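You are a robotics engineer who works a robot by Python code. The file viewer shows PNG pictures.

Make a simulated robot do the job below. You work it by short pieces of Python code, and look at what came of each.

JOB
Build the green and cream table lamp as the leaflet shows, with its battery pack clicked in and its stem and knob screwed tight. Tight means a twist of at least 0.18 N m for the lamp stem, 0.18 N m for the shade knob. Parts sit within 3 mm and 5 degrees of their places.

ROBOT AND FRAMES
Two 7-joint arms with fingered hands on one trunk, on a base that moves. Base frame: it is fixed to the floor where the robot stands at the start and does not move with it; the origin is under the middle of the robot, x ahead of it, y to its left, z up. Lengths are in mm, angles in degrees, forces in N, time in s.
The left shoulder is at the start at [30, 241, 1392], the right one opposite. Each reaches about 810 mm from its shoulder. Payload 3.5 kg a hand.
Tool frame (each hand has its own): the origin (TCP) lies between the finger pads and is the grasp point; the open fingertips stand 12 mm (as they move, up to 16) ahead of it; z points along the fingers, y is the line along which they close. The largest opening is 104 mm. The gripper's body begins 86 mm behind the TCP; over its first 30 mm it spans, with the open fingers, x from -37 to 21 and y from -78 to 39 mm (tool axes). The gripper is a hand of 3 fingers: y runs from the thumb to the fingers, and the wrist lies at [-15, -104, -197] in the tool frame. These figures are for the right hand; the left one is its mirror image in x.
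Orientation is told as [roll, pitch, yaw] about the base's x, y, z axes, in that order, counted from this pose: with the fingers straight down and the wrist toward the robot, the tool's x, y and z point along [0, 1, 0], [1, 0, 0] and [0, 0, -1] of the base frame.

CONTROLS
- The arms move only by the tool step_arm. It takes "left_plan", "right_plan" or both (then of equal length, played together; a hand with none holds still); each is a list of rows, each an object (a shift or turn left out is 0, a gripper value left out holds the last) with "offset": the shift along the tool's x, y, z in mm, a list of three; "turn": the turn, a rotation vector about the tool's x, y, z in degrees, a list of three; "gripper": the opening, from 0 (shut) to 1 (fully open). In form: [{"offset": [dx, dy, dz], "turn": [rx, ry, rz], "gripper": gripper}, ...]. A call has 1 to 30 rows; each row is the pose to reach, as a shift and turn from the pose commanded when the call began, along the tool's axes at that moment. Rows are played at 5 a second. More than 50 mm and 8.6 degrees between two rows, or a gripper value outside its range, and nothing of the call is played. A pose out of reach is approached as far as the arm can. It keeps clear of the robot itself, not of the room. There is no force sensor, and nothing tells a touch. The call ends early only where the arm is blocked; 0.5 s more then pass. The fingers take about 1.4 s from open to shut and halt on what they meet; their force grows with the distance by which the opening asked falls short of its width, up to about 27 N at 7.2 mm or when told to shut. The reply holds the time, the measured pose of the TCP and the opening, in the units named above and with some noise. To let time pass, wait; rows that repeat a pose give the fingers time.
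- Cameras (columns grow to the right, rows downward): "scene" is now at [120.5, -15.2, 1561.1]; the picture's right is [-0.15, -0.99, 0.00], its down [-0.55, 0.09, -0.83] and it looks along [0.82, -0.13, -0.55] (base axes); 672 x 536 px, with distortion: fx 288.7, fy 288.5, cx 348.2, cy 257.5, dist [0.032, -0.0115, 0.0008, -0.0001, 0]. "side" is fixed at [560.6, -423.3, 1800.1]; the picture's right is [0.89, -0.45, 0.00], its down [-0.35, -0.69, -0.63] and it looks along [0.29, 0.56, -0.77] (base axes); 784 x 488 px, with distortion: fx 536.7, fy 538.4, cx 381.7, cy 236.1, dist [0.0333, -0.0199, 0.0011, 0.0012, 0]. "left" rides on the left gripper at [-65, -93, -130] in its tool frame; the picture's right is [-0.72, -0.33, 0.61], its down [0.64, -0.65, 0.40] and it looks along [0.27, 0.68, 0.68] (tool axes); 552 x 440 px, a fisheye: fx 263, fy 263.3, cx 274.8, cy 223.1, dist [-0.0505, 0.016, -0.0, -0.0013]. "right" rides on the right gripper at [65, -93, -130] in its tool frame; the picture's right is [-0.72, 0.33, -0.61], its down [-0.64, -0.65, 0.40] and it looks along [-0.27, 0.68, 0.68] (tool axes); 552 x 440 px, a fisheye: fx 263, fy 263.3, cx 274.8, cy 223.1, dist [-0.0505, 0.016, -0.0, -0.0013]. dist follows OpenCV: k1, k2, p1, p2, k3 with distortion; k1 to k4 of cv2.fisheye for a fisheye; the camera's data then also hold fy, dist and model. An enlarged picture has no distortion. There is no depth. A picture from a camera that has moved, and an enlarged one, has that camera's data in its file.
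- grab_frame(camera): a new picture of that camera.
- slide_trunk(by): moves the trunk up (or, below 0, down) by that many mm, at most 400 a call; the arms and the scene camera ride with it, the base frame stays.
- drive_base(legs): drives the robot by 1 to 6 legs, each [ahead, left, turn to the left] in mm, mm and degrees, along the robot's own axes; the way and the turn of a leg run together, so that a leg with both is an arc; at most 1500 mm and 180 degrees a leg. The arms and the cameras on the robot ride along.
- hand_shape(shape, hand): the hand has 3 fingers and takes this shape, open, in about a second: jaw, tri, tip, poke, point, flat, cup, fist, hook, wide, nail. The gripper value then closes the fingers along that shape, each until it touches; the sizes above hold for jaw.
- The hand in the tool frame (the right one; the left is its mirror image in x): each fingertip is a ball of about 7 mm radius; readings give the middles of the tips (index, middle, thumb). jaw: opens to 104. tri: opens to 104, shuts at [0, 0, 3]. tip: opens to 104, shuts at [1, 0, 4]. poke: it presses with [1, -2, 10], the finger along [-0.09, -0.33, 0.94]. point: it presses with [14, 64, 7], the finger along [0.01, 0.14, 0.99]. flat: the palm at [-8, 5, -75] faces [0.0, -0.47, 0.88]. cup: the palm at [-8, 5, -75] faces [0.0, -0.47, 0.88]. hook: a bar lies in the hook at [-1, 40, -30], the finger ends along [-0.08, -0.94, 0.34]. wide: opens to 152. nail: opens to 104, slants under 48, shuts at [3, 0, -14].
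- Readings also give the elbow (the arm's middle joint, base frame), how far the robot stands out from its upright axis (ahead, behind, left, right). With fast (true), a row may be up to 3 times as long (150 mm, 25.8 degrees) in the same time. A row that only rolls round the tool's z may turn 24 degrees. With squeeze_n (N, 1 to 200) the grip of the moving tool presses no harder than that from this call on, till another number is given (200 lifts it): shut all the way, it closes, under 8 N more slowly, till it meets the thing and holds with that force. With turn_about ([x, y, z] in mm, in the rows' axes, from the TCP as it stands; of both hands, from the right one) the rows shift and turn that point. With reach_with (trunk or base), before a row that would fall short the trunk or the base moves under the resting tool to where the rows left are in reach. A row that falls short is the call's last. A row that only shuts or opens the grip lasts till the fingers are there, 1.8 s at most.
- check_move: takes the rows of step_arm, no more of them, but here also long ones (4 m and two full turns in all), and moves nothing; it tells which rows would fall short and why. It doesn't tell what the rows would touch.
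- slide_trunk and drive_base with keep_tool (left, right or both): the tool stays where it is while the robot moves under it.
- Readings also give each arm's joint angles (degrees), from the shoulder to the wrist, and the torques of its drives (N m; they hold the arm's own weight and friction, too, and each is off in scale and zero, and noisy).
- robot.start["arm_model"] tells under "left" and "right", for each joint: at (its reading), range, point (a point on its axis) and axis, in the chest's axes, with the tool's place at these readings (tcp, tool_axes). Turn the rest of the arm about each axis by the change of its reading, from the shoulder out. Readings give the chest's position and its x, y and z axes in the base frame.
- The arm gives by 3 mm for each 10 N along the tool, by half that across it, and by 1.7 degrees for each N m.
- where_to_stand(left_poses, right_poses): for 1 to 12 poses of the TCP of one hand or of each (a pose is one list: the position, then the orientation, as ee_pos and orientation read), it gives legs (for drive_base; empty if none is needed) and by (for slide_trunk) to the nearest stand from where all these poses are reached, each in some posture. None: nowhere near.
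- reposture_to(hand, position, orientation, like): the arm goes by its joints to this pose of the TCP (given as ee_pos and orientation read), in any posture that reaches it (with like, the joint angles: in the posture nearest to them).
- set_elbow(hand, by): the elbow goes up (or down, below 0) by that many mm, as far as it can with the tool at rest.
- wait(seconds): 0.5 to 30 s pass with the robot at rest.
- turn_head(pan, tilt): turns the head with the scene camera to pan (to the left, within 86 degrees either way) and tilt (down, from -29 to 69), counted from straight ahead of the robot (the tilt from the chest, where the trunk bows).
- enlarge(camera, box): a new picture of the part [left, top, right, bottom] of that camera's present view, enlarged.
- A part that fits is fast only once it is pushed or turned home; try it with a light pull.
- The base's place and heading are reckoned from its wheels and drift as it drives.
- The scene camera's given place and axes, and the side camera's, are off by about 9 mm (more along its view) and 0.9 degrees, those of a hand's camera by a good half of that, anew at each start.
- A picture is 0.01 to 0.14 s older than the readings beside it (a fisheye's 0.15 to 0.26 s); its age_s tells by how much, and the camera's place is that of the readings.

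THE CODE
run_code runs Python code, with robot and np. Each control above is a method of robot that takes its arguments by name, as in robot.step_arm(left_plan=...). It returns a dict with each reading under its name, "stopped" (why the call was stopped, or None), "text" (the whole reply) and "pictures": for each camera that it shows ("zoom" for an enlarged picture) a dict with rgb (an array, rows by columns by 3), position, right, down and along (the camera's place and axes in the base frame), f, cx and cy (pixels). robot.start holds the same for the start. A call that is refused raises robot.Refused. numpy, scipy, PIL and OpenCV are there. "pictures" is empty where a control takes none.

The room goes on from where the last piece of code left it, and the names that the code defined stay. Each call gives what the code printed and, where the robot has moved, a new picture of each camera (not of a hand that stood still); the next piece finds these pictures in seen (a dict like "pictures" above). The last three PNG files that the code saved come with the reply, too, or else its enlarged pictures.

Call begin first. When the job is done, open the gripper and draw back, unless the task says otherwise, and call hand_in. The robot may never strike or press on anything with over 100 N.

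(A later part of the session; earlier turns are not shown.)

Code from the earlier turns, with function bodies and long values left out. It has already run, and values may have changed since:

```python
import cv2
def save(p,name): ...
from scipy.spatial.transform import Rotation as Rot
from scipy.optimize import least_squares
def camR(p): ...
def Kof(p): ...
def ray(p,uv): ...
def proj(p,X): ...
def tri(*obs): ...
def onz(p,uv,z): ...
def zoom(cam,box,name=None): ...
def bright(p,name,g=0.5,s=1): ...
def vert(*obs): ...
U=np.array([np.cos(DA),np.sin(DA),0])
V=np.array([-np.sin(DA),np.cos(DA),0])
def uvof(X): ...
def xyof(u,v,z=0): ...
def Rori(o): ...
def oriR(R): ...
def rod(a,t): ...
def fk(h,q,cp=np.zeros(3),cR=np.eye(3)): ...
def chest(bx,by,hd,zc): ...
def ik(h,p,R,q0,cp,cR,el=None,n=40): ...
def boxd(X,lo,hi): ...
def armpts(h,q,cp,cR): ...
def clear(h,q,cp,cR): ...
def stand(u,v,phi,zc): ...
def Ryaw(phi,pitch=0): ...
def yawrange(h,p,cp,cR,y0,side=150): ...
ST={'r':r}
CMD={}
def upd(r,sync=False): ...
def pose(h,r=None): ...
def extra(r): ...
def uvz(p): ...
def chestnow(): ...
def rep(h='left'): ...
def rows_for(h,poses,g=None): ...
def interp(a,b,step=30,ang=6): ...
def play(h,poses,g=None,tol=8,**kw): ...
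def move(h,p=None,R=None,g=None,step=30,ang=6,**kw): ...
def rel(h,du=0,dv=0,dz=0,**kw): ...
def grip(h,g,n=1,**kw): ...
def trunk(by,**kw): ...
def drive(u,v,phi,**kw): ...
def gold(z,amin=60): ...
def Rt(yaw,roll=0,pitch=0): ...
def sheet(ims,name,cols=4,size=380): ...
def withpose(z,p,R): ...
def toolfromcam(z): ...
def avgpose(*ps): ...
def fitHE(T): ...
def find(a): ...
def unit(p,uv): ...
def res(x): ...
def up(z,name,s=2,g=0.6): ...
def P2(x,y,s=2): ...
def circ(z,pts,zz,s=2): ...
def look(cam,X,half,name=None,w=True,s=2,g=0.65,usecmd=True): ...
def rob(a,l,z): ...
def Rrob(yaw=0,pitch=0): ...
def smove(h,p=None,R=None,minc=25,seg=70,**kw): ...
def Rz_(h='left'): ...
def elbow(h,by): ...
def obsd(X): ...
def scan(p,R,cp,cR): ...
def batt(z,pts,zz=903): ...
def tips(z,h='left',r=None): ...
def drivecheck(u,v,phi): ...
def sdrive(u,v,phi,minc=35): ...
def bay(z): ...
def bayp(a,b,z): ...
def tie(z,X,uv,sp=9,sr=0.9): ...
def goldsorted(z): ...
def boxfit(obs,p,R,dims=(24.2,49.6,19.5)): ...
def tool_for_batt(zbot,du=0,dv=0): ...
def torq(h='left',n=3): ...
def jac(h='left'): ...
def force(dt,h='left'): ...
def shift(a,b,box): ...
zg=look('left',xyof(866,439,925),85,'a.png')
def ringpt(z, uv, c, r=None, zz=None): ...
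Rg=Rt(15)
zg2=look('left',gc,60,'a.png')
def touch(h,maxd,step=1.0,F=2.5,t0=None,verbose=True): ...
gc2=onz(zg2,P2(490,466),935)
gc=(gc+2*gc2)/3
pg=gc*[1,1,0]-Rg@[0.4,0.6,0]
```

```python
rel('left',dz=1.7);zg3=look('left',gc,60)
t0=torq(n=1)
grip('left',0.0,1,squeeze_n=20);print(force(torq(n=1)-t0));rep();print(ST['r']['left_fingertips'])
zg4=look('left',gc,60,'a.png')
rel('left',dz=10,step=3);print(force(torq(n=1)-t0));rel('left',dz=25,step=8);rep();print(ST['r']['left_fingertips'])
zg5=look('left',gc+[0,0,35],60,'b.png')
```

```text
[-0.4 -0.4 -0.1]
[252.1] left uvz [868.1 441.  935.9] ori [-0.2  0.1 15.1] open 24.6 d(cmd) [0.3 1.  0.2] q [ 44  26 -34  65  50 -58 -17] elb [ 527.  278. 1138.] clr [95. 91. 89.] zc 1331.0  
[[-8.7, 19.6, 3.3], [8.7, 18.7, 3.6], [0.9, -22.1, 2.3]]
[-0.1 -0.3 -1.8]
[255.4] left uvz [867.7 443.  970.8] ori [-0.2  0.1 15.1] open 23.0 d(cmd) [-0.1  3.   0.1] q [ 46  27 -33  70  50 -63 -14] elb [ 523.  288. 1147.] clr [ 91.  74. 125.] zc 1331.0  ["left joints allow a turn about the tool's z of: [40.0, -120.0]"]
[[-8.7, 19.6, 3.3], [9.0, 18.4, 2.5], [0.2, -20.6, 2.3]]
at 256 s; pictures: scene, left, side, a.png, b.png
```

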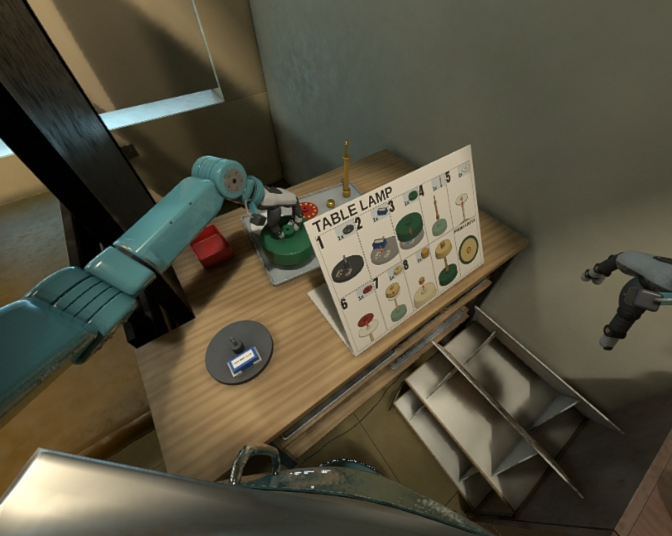

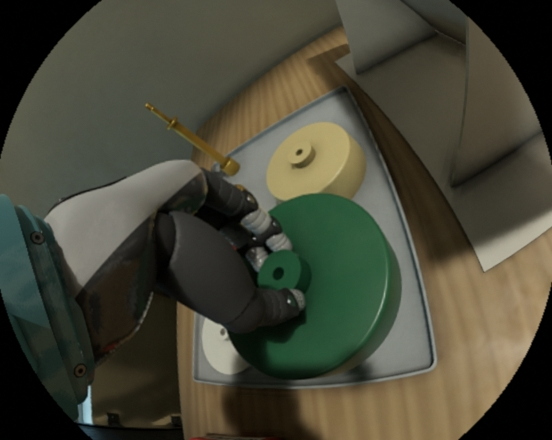

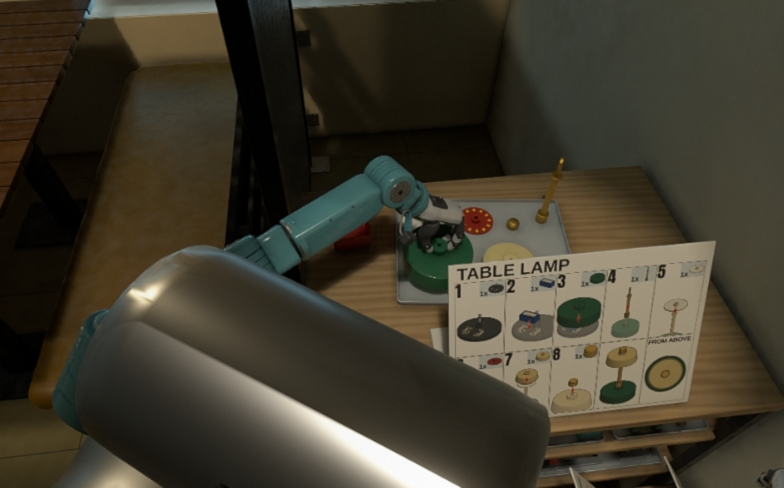

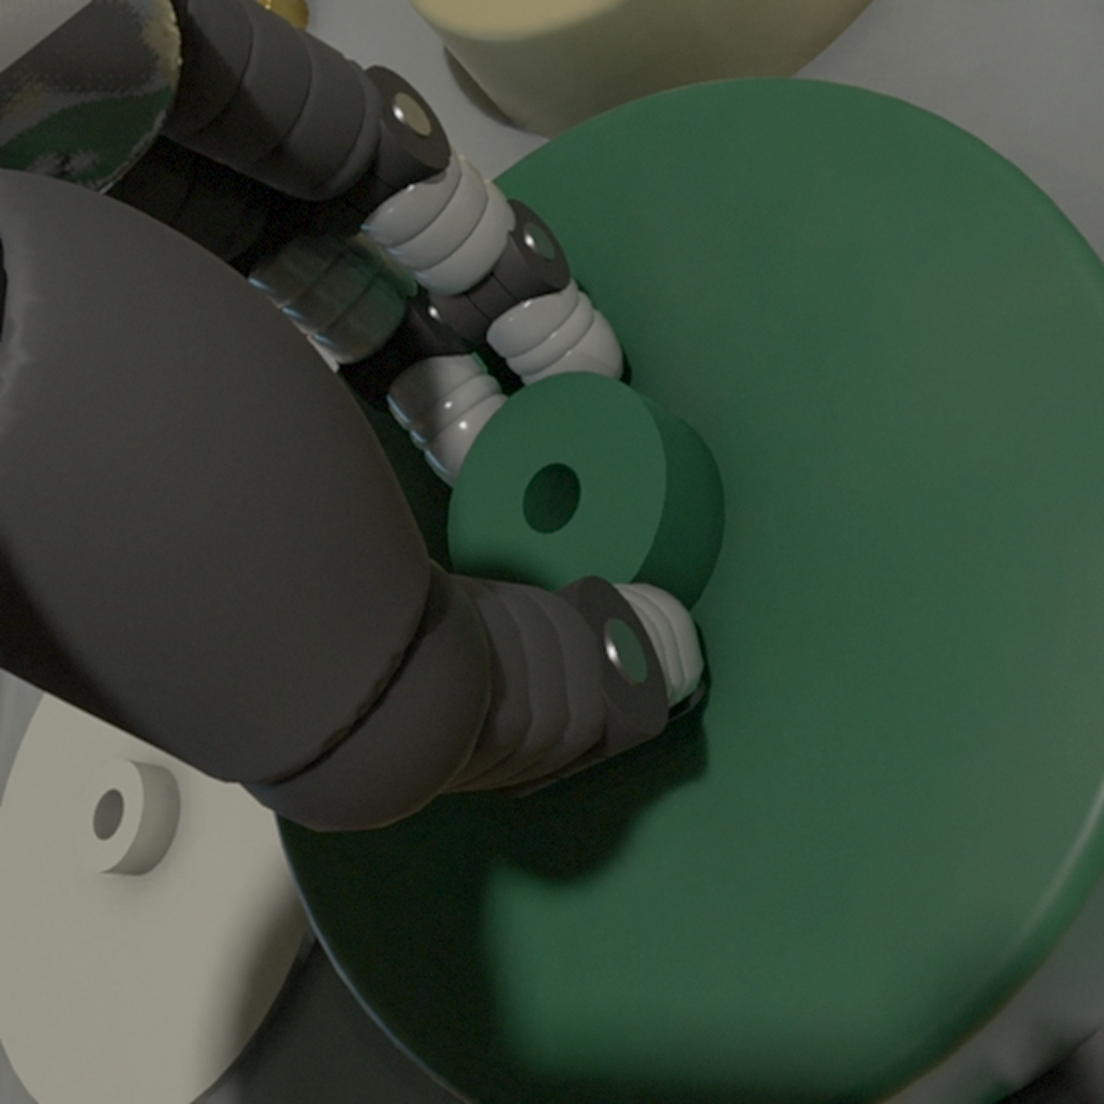

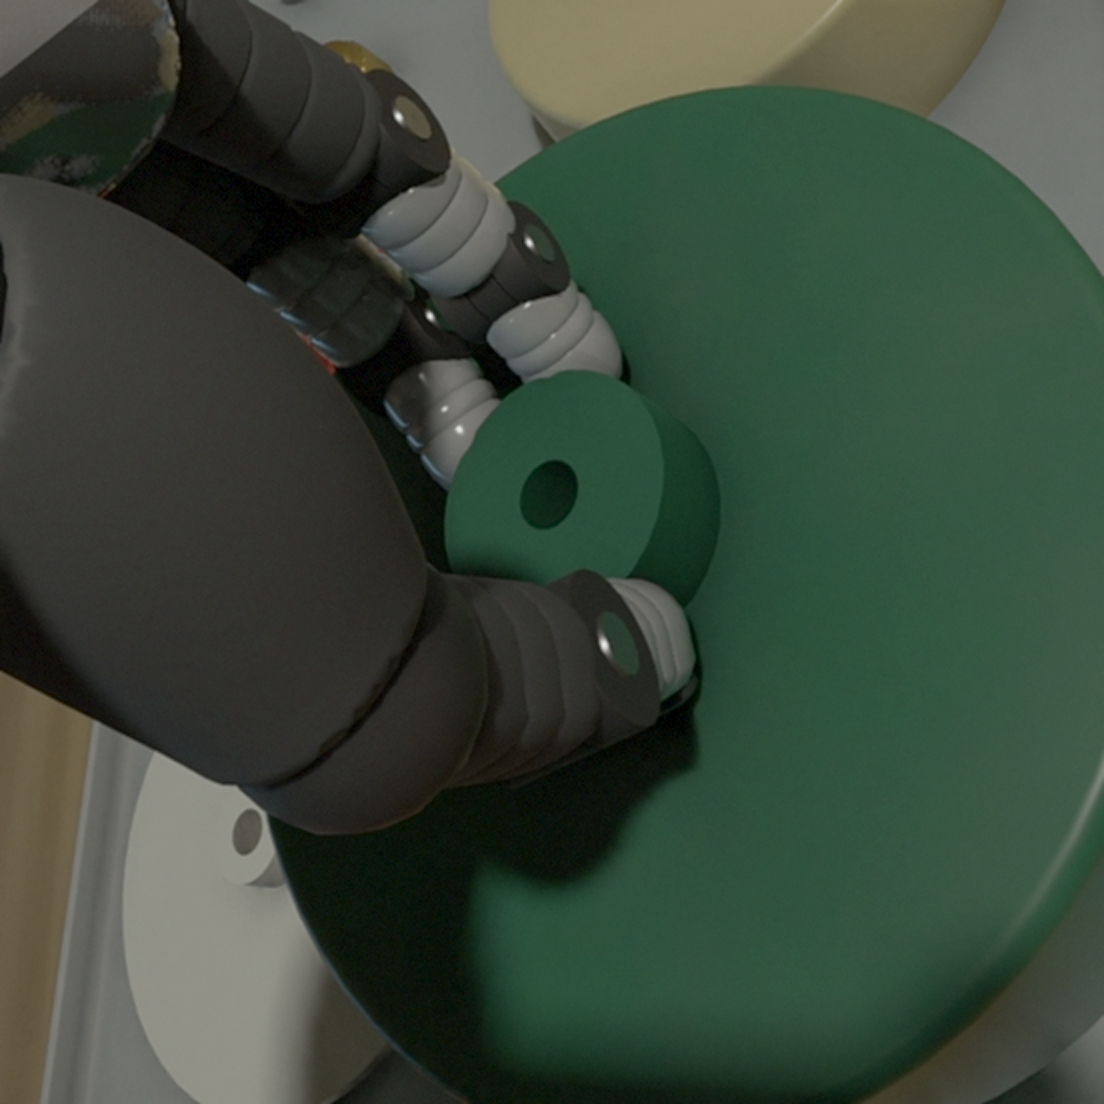

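```python
grip('left',0.0,1,squeeze_n=14)
smove('left',xyof(840,440,1030),Rg,step=20)
smove('left',xyof(720,380,1050),Rt(15),step=20);rep()
smove('left',xyof(680,350,1050),Rt(10),step=20)
drive(505,-150,60,keep_tool='left');rep();print(ST['r']['left_fingertips'])
zh=look('left',CMD['left'][0]-[0,0,20],85,'a.png')
zs=look('scene',CMD['left'][0]*0.5+0.5*xyof(651,265,900),150,'b.png',w=False)
zd=look('side',CMD['left'][0]*0.5+0.5*xyof(651,265,900),180,'c.png',w=False,s=1.5)
```

```text
[260.4] left uvz [ 719.   382.2 1050.4] ori [-0.2 -0.  15.1] open 23.6 d(cmd) [-1.   2.2  0.4] q [ 23  54 -17 115  60 -72   2] elb [ 359.  285. 1171.] clr [ 68. 116. 204.] zc 1331.0  ["left joints allow a turn about the tool's z of: [180.0, -70.0]"]
base [ 514.55 -150.61] 59.7 None []
[264.4] left uvz [ 681.2  349.5 1051.2] ori [-0.2 -0.4  9.7] open 23.6 d(cmd) [0. 0. 0.] q [ 48  25 -39  94  54 -78  -8] elb [ 334.  243. 1150.] clr [ 82. 133. 205.] zc 1331.3  
[[-7.9, 18.7, 4.7], [9.1, 17.7, 2.9], [-0.4, -21.0, 2.6]]
at 265 s; pictures: scene, right, left, side, a.png, b.png, c.png
```

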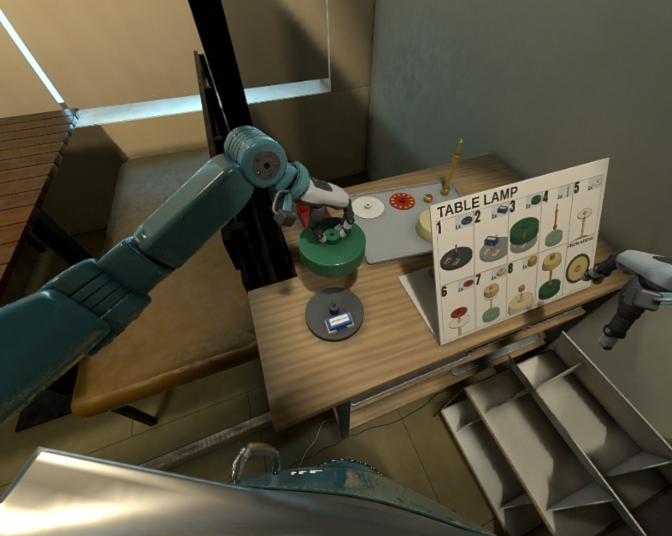

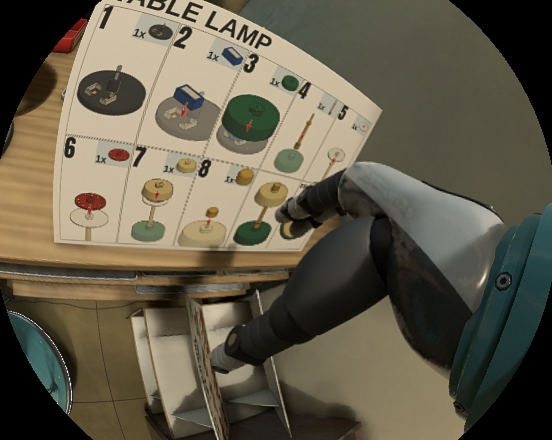

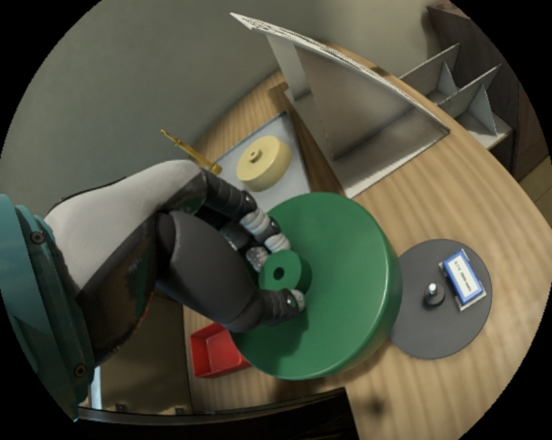

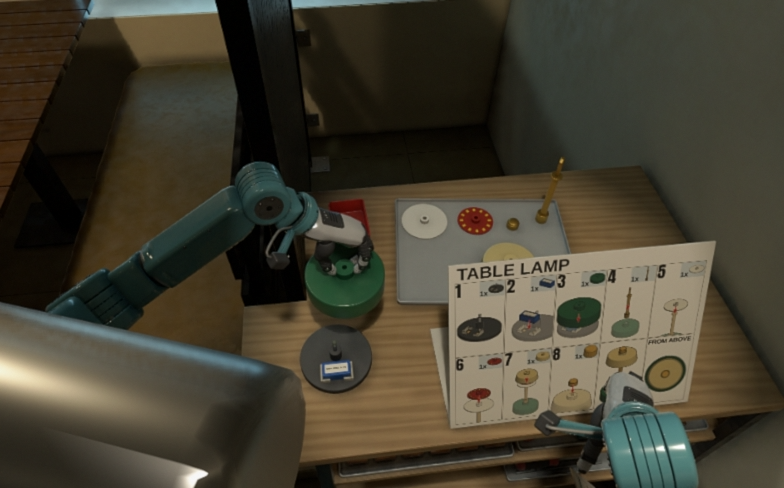

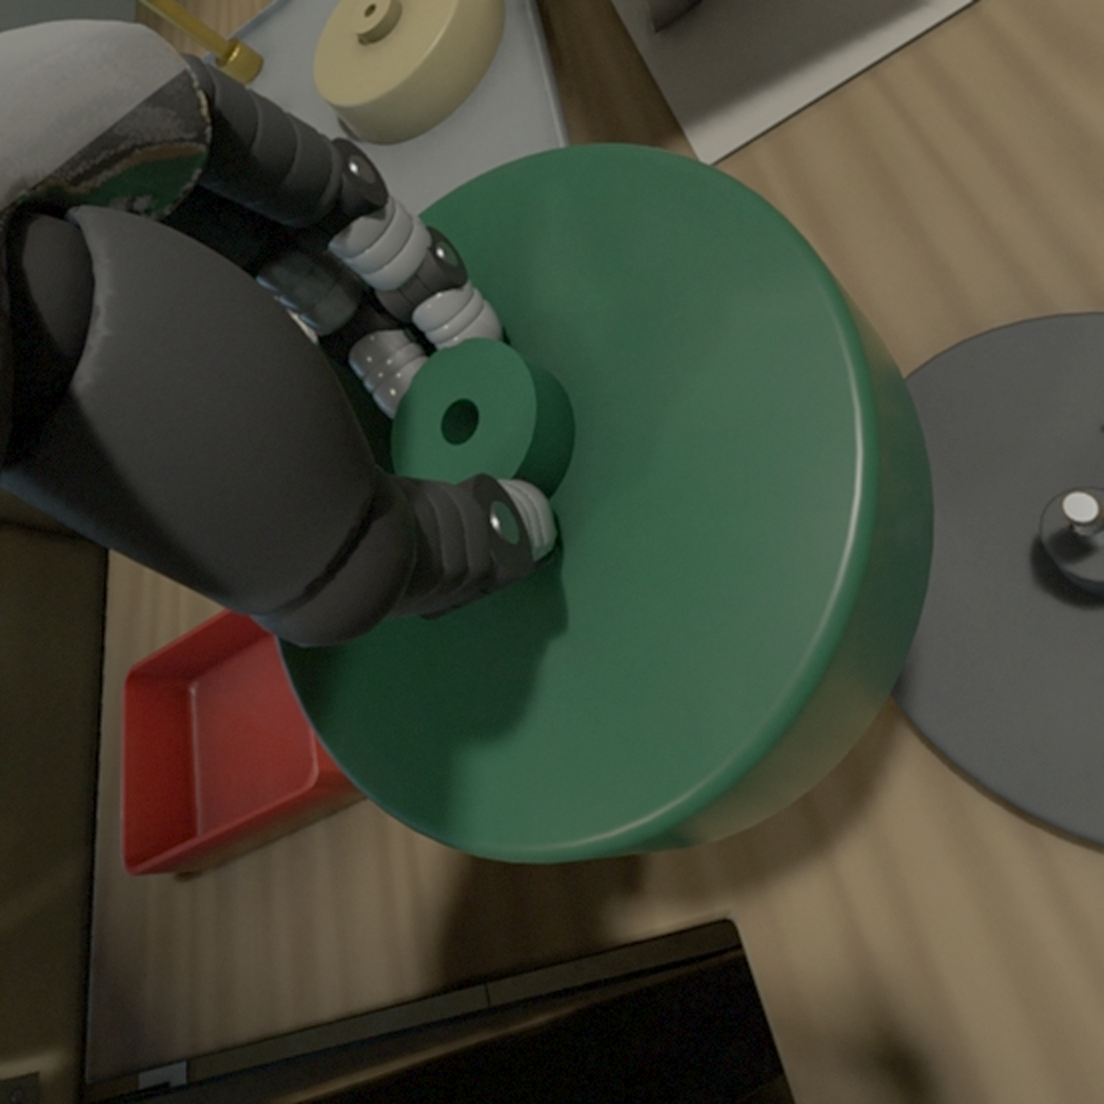

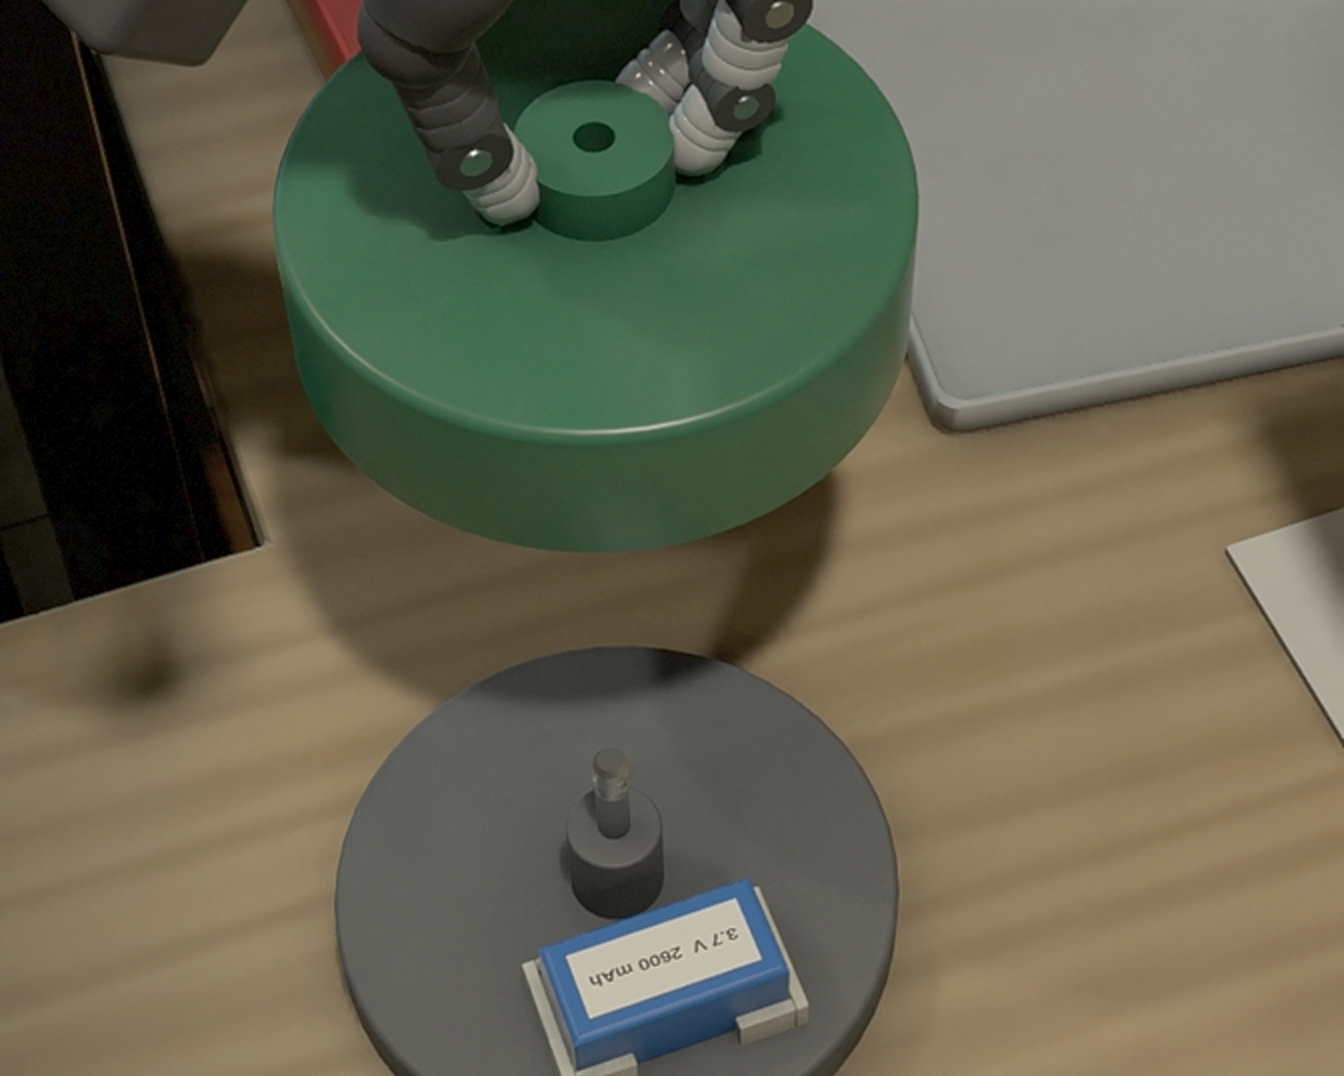

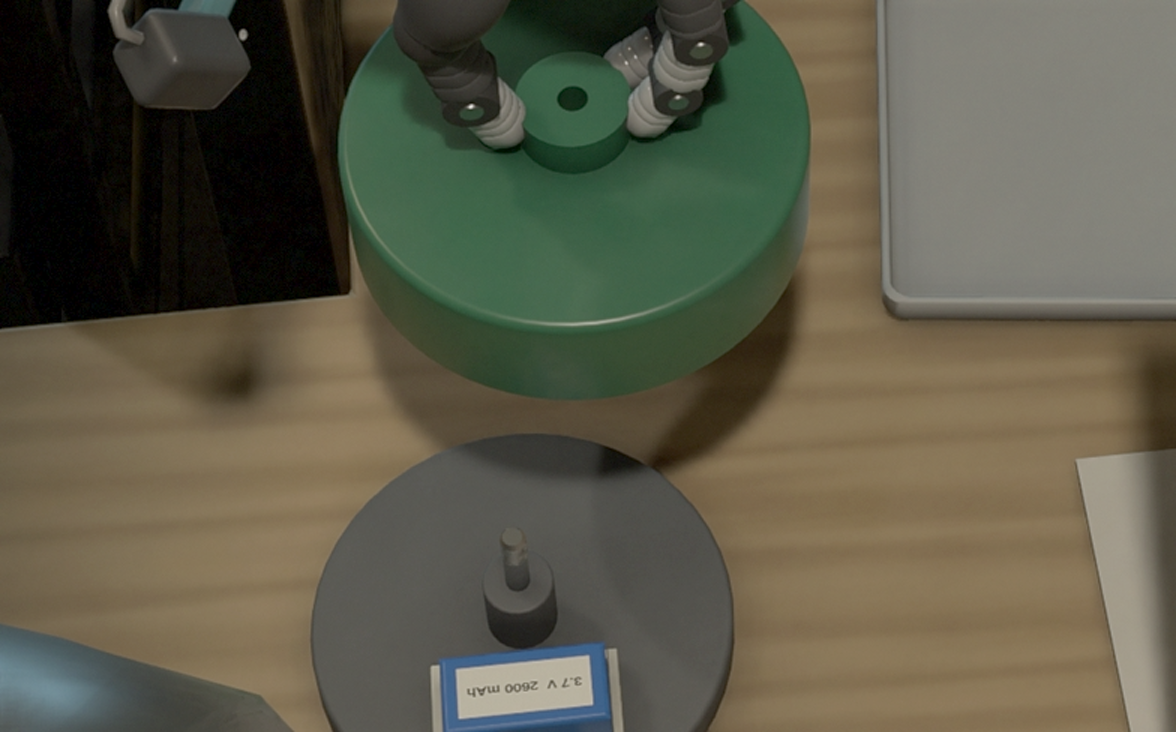

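```python
from scipy.ndimage import map_coordinates
from scipy.spatial import ConvexHull
TH=np.linspace(0,2*np.pi,180,endpoint=False)
def ring(c,R,r,h,th=TH): return c+(R@np.array([r*np.cos(th),r*np.sin(th),np.full(len(th),h)])).T
def Rtilt(a,b): return Rot.from_rotvec(np.radians(a*U+b*V)).as_matrix()
def curve_local(z,c,R,cv):
    """cv: list of (r,h); gives (k,theta) samples on outline"""
    pts=np.vstack([proj(z,ring(c,R,r,h)) for r,h in cv]);idx=ConvexHull(pts).vertices
    P=pts[idx];T=np.roll(P,-1,0)-np.roll(P,1,0);N=np.c_[T[:,1],-T[:,0]];N/=np.linalg.norm(N,axis=1)[:,None]
    return idx//180,TH[idx%180],P,N
def edgefind(z,P,N,w):
    im=z.get('_f')
    if im is None: im=z['_f']=cv2.GaussianBlur((z['rgb']/255.)**0.6*255,(0,0),0.8)
    s=np.arange(-w-1,w+1.01,0.25);Q=P[:,None]+s[None,:,None]*N[:,None]
    I=np.stack([map_coordinates(im[...,k],[Q[...,1],Q[...,0]],order=1,mode='nearest') for k in range(3)],-1)
    g=np.linalg.norm(I[:,8:]-I[:,:-8],axis=2);j=g.argmax(1);H,W=im.shape[:2]
    ok=(g.max(1)>9)&(j>0)&(j<g.shape[1]-1)&(P[:,0]>w)&(P[:,1]>w)&(P[:,0]<W-w)&(P[:,1]<H-w)
    return P+s[4:-4][j][:,None]*N,ok
def revfit(zs_,model,x0,sig,ws=(8,5,3,2),name=None,excl=None):
    """model(x,i)->(c,R,[curves]) ; sig: prior sd per parameter"""
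    x=np.array(x0,float);x0=x.copy();sig=np.array(sig,float)
    for w in ws:
        D=[]
        for i,z in enumerate(zs_):
            c,R,cvs=model(x,i)
            for j,cv in enumerate(cvs):
                k,th,P,N=curve_local(z,c,R,cv);E,ok=edgefind(z,P,N,w)
                if excl is not None: ok&=~excl(z,P)
                D.append((i,j,k[ok],th[ok],E[ok],N[ok]))
        def f(x):
            o=[];M=[model(x,i) for i in range(len(zs_))]
            for i,j,k,th,E,N in D:
                if len(k)<2: continue
                c,R,cvs=M[i];cv=np.array(cvs[j],float)[k]
                X=c+(R@np.array([cv[:,0]*np.cos(th),cv[:,0]*np.sin(th),cv[:,1]])).T
                e=((proj(zs_[i],X)-E)*N).sum(1)/(0.25*w);o.append(e/np.sqrt(1+e*e)*0.7)
            return np.r_[np.concatenate(o),(x-x0)/sig]
        s=least_squares(f,x,x_scale='jac',diff_step=None);x=s.x
    sd=np.sqrt(np.diag(np.linalg.inv(s.jac.T@s.jac)))
    if name:
        ims=[]
        for i,z in enumerate(zs_):
            im=cv2.resize((255*(z['rgb']/255.)**0.6).astype(np.uint8),None,fx=2,fy=2,interpolation=cv2.INTER_CUBIC);c,R,cvs=model(x,i)
            for cv in cvs:
                for p in curve_local(z,c,R,cv)[2][::2]: cv2.circle(im,(int(round((p[0]*2+.5)*16)),int(round((p[1]*2+.5)*16))),20,(255,0,255),-1,cv2.LINE_AA,4)
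            ims.append(im)
        sheet(ims,name,cols=min(2,len(ims)),size=1104 if len(ims)==1 else 800)
    return x,sd
def cover_curves(s):
    R_,top,bot,rh=s
    return [[(R_,bot),(R_,top-2),(R_-0.6,top-0.6),(R_-2,top)],[(rh,0)],[(4.5,0)],[(rh,0),(rh,top)]]
rest=[zg,zg2,zg4]
def m(x,i): return np.r_[x[4+2*i:6+2*i],x[10]],np.eye(3),cover_curves(x[:4])
x,sd=revfit(rest,m,[69.3,-13.5,-51.5,17]+list(gc[:2])*3+[935.5],[2,2,2,1]+[2]*6+[0.7],name='a.png');print(x,sd);COV=x[:4]
```

```text
[ 69.16 -14.   -54.32  16.95 967.81  99.68 968.1   99.96 966.78  99.51 936.14] [0.11 0.06 0.41 0.03 0.13 0.08 0.14 0.08 0.19 0.1  0.25]
at 265 s; pictures: a.png
```

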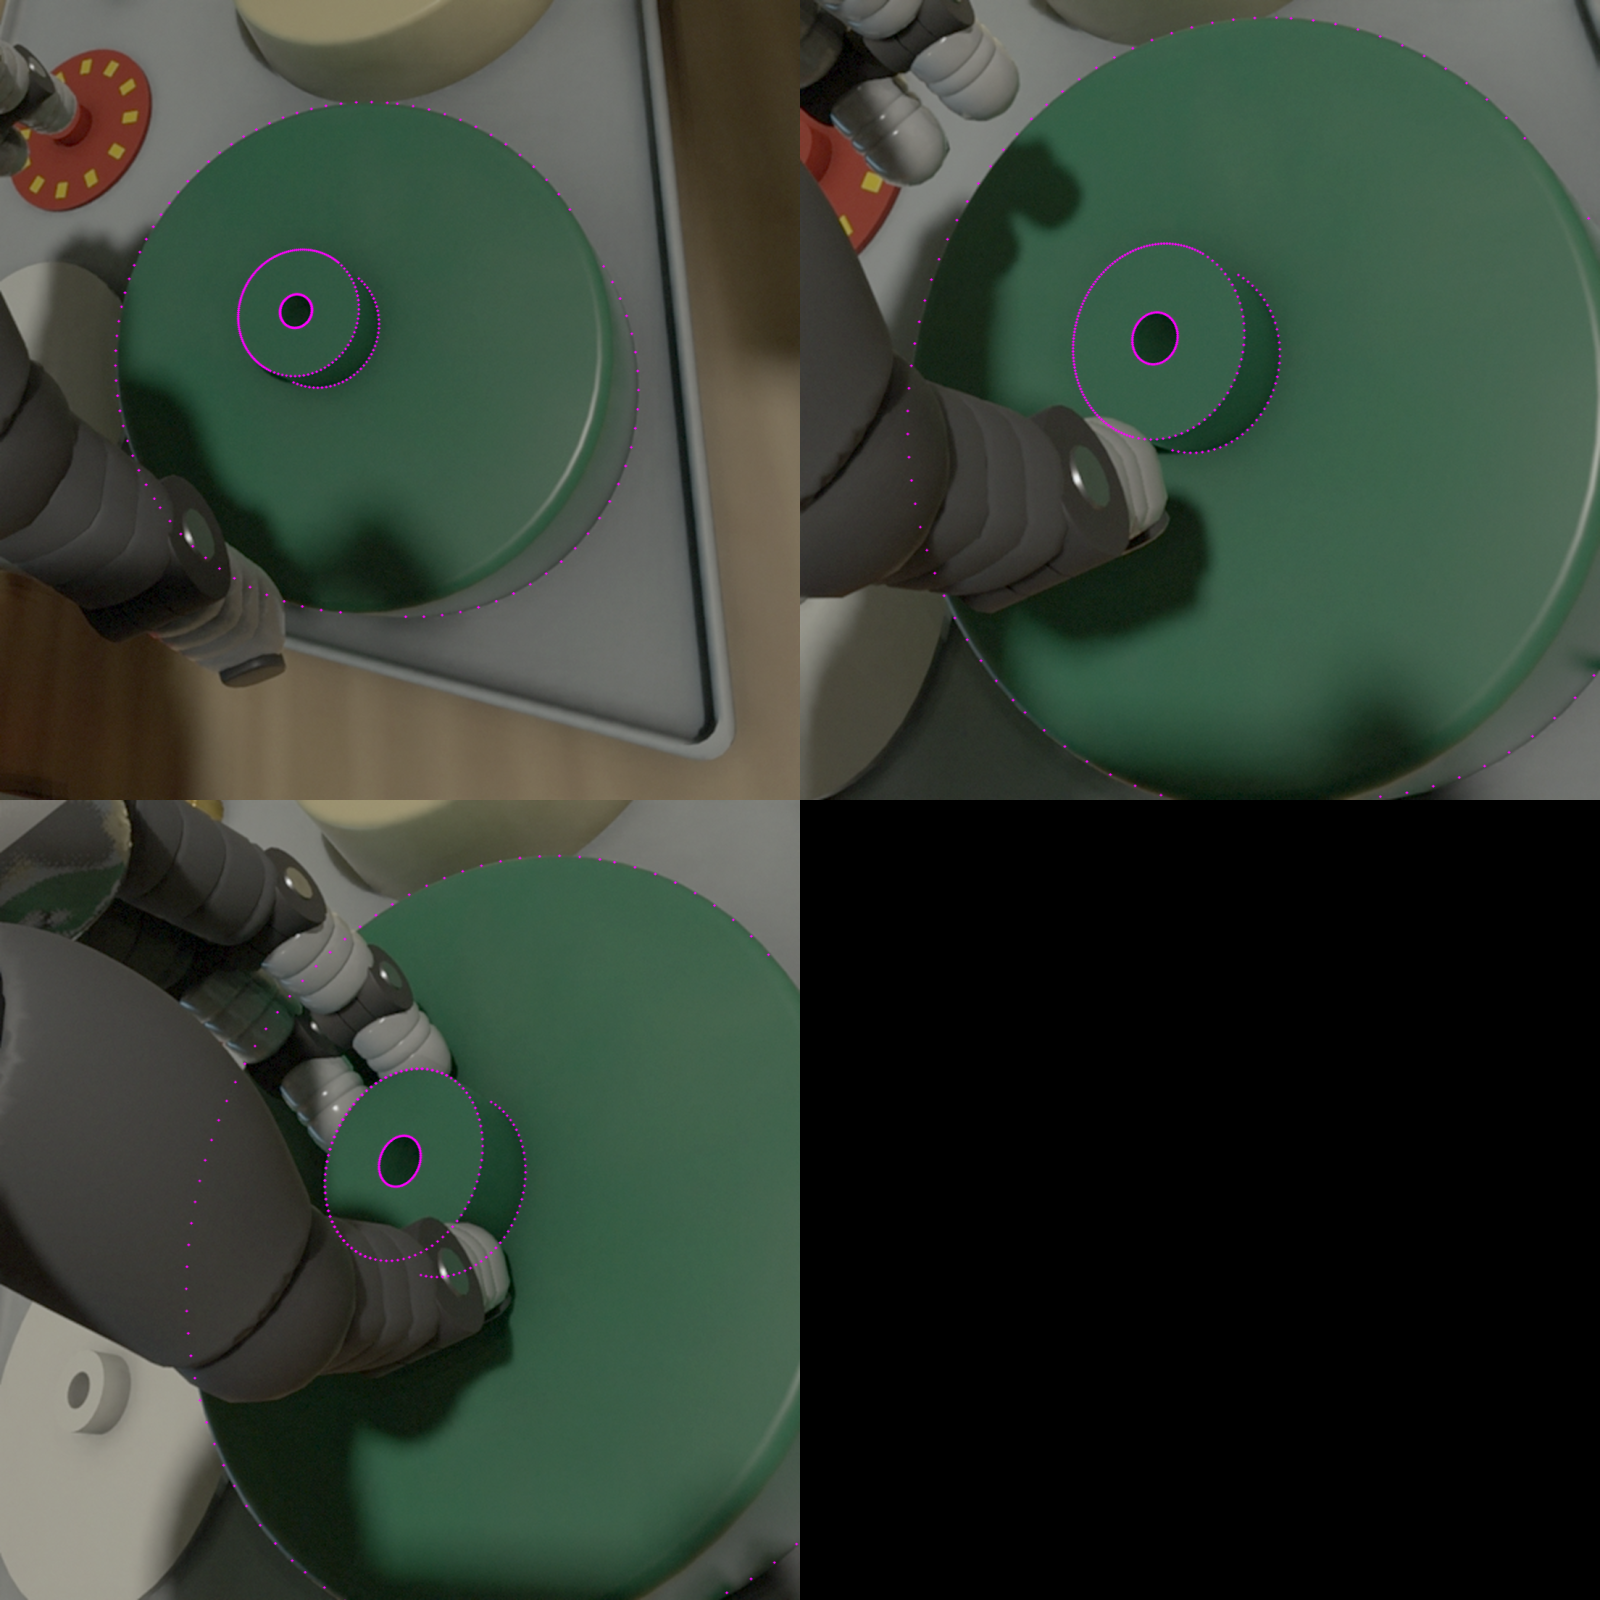

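```python
def inhand(z,curves,t0=(0,0,0),name=None,ws=(10,6,3,2),sig=(3,3,3,4,4)):
    p,R=z['tool'];F=np.diag([1,-1,-1.])
    def m(x,i): return p+R@x[:3],R@Rot.from_rotvec(np.radians([x[3],x[4],0])).as_matrix()@F,curves
    x,sd=revfit([z],m,list(t0)+[0,0][:5-len(t0)],sig,ws,name);print('in hand',x,sd);return x
xh=inhand(zg4,cover_curves(COV));xh=inhand(zg5,cover_curves(COV));xh=inhand(zh,cover_curves(COV),name='a.png')
zp=look('left',xyof(651,265,920),70,w=False)
def plate_curves(): return [[(66.2,-1.5),(64.8,0),(66.2,-12)],[(11,0),(11,23)],[(3,52),(4,51)]]
def platefit(z,c0,zsig=1.0,name=None,curves=None,ws=(8,5,3,2)):
    x,sd=revfit([z],lambda x,i:(x,np.eye(3),curves or plate_curves()),c0,[3,3,zsig],ws,name);print('plate',uvz(x),sd);return x
PL=platefit(zp,xyof(651,264.7,893.5),name='b.png')
print(uvz(onz(zh,P2(1080,507),945.5)))
```

```text
in hand [-0.95 -1.65 -0.75  0.14  0.08] [0.03 0.05 0.06 0.07 0.07]
in hand [-1.38 -1.07 -0.83  0.88  1.24] [0.04 0.06 0.08 0.06 0.08]
in hand [-1.52 -1.03 -0.48  0.59  0.24] [0.04 0.06 0.07 0.07 0.08]
plate [650.88 264.49 893.95] [0.03 0.05 0.17]
[650.86 264.63 945.5 ]
at 265 s; pictures: a.png, b.png
```

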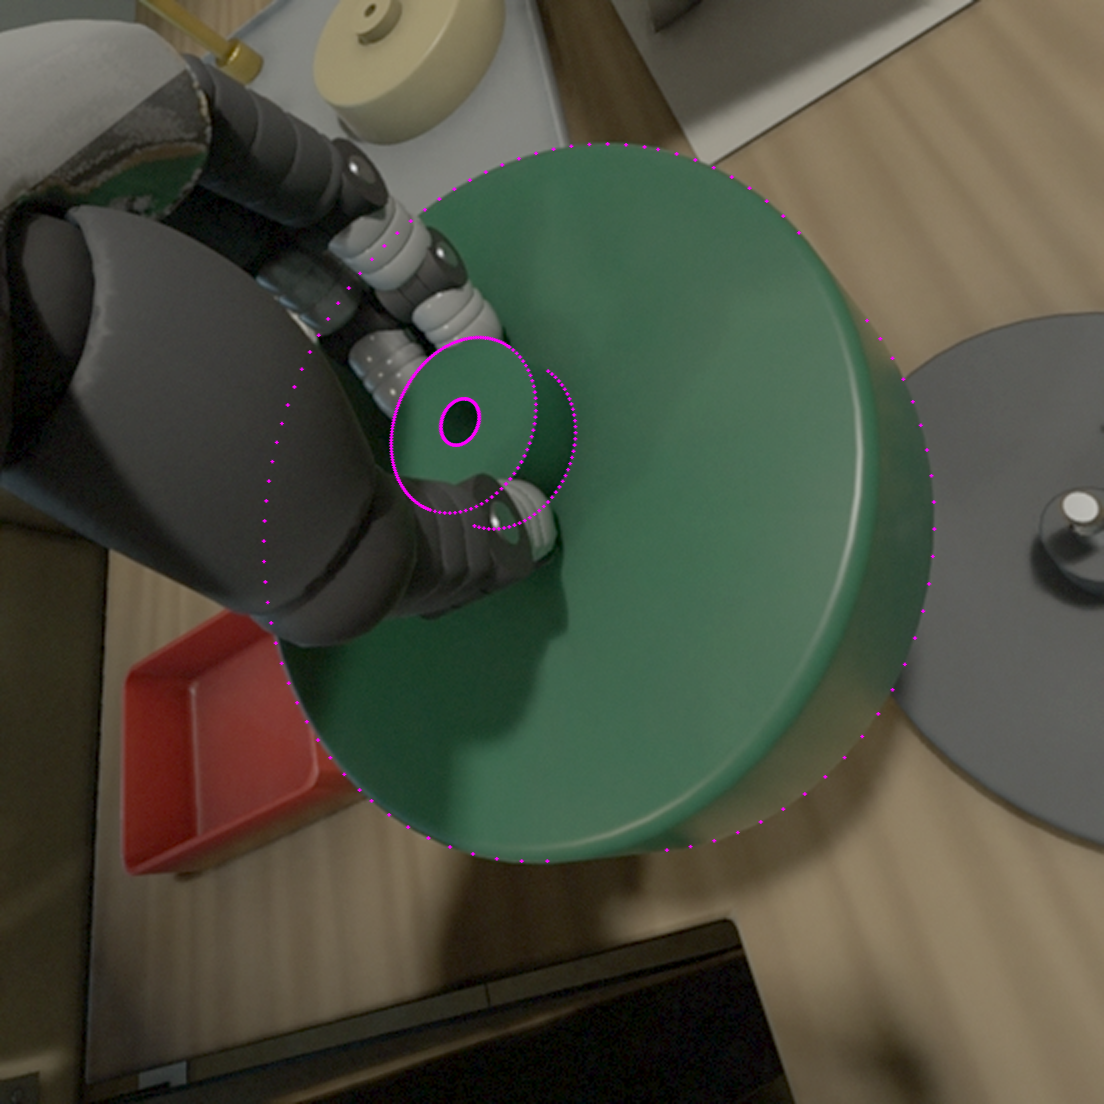

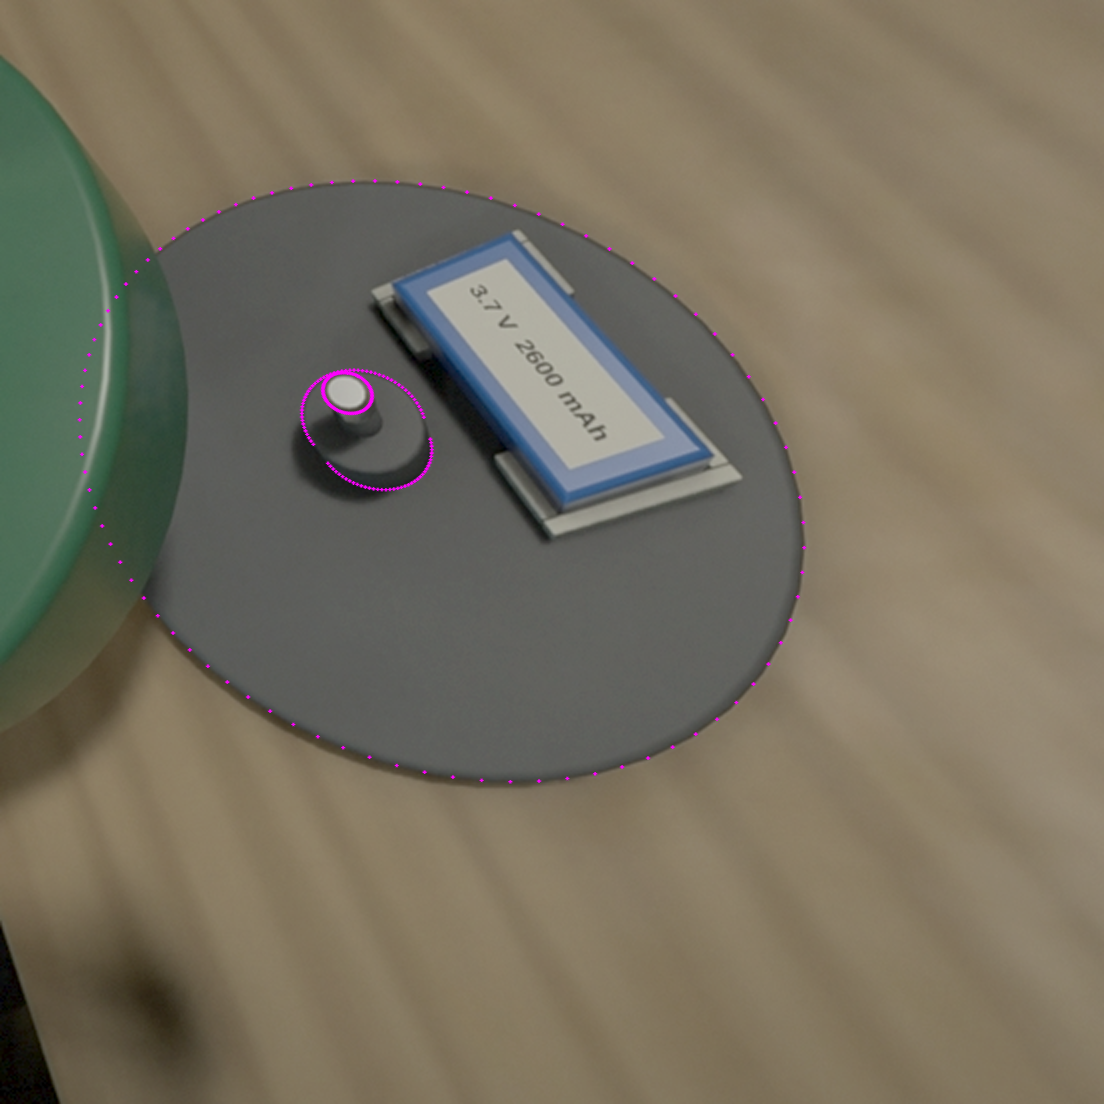

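```python
def aim(xh,c,yaw):
    Rl=Rot.from_rotvec(np.radians([xh[3],xh[4],0])).as_matrix();R=Rt(yaw)@Rl.T;return np.array(c,float)-R@xh[:3],R
def atz(c,z): return np.array([c[0],c[1],z],float)
def farfit(z,curves,c0,name=None,ws=(20,12,6,3,2),tilt=0.01,zsig=0.01):
    x,sd=revfit([z],lambda x,i:(x[:3],Rtilt(x[3],x[4]),curves),list(c0)+[0,0],[10,10,zsig,tilt,tilt],ws,name);return x
ZS=PL[2]+52
ds=onz(zs,P2(610,763),ZS)-atz(PL,ZS);dd_=onz(zd,P2(512,538,1.5),ZS)-atz(PL,ZS);print('stud offsets',uvz(ds),uvz(dd_))
print('plate offsets',uvz(farfit(zs,plate_curves(),PL+ds,ws=(8,4,2))[:3]-PL),uvz(farfit(zd,plate_curves(),PL+dd_,ws=(8,4,2))[:3]-PL))
smove('left',*aim(xh,atz(PL,1030),10),step=15)
smove('left',*aim(xh,atz(PL,975),10),step=10);rep()
zh=look('left',CMD['left'][0]-[0,0,20],85);xh2=inhand(zh,cover_curves(COV),xh[:3]);p,R=zh['tool'];hc=p+R@xh2[:3];print('hub by hand cam',uvz(hc-PL))
zs2=look('scene',atz(PL,945),100,w=False);zd2_=look('side',atz(PL,945),130,w=False)
for z,d,nm in [(zs2,ds,'b.png'),(zd2_,dd_,'c.png')]:
    x=farfit(z,cover_curves(COV),hc+d,nm,ws=(8,4,2),tilt=2);print(uvz(x[:3]-d-PL),x[3:])
```

```text
stud offsets [-11.99   9.93   0.  ] [-11.6    3.67  -0.  ]
plate offsets [-11.92  10.62   0.  ] [-12.01   4.2    0.  ]
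[269.0] left uvz [651.5 267.3 975.4] ori [-0.2 -0.4  9.7] open 24.1 d(cmd) [-0.2  1.1  0.9] q [ 32  30 -43 110  43 -71   0] elb [ 281.  196. 1104.] clr [166. 151. 129.] zc 1331.3  ["left joints allow a turn about the tool's z of: [180.0, -100.0]"]
in hand [-1.67 -0.9  -0.34  0.75  0.16] [0.04 0.06 0.07 0.07 0.08]
hub by hand cam [-0.39  0.56 81.79]
[-0.35 -0.37 81.79] [ 0.35 -0.47]
[-0.25 -0.67 81.79] [ 0.07 -0.16]
at 269 s; pictures: scene, left, side, b.png, c.png
```

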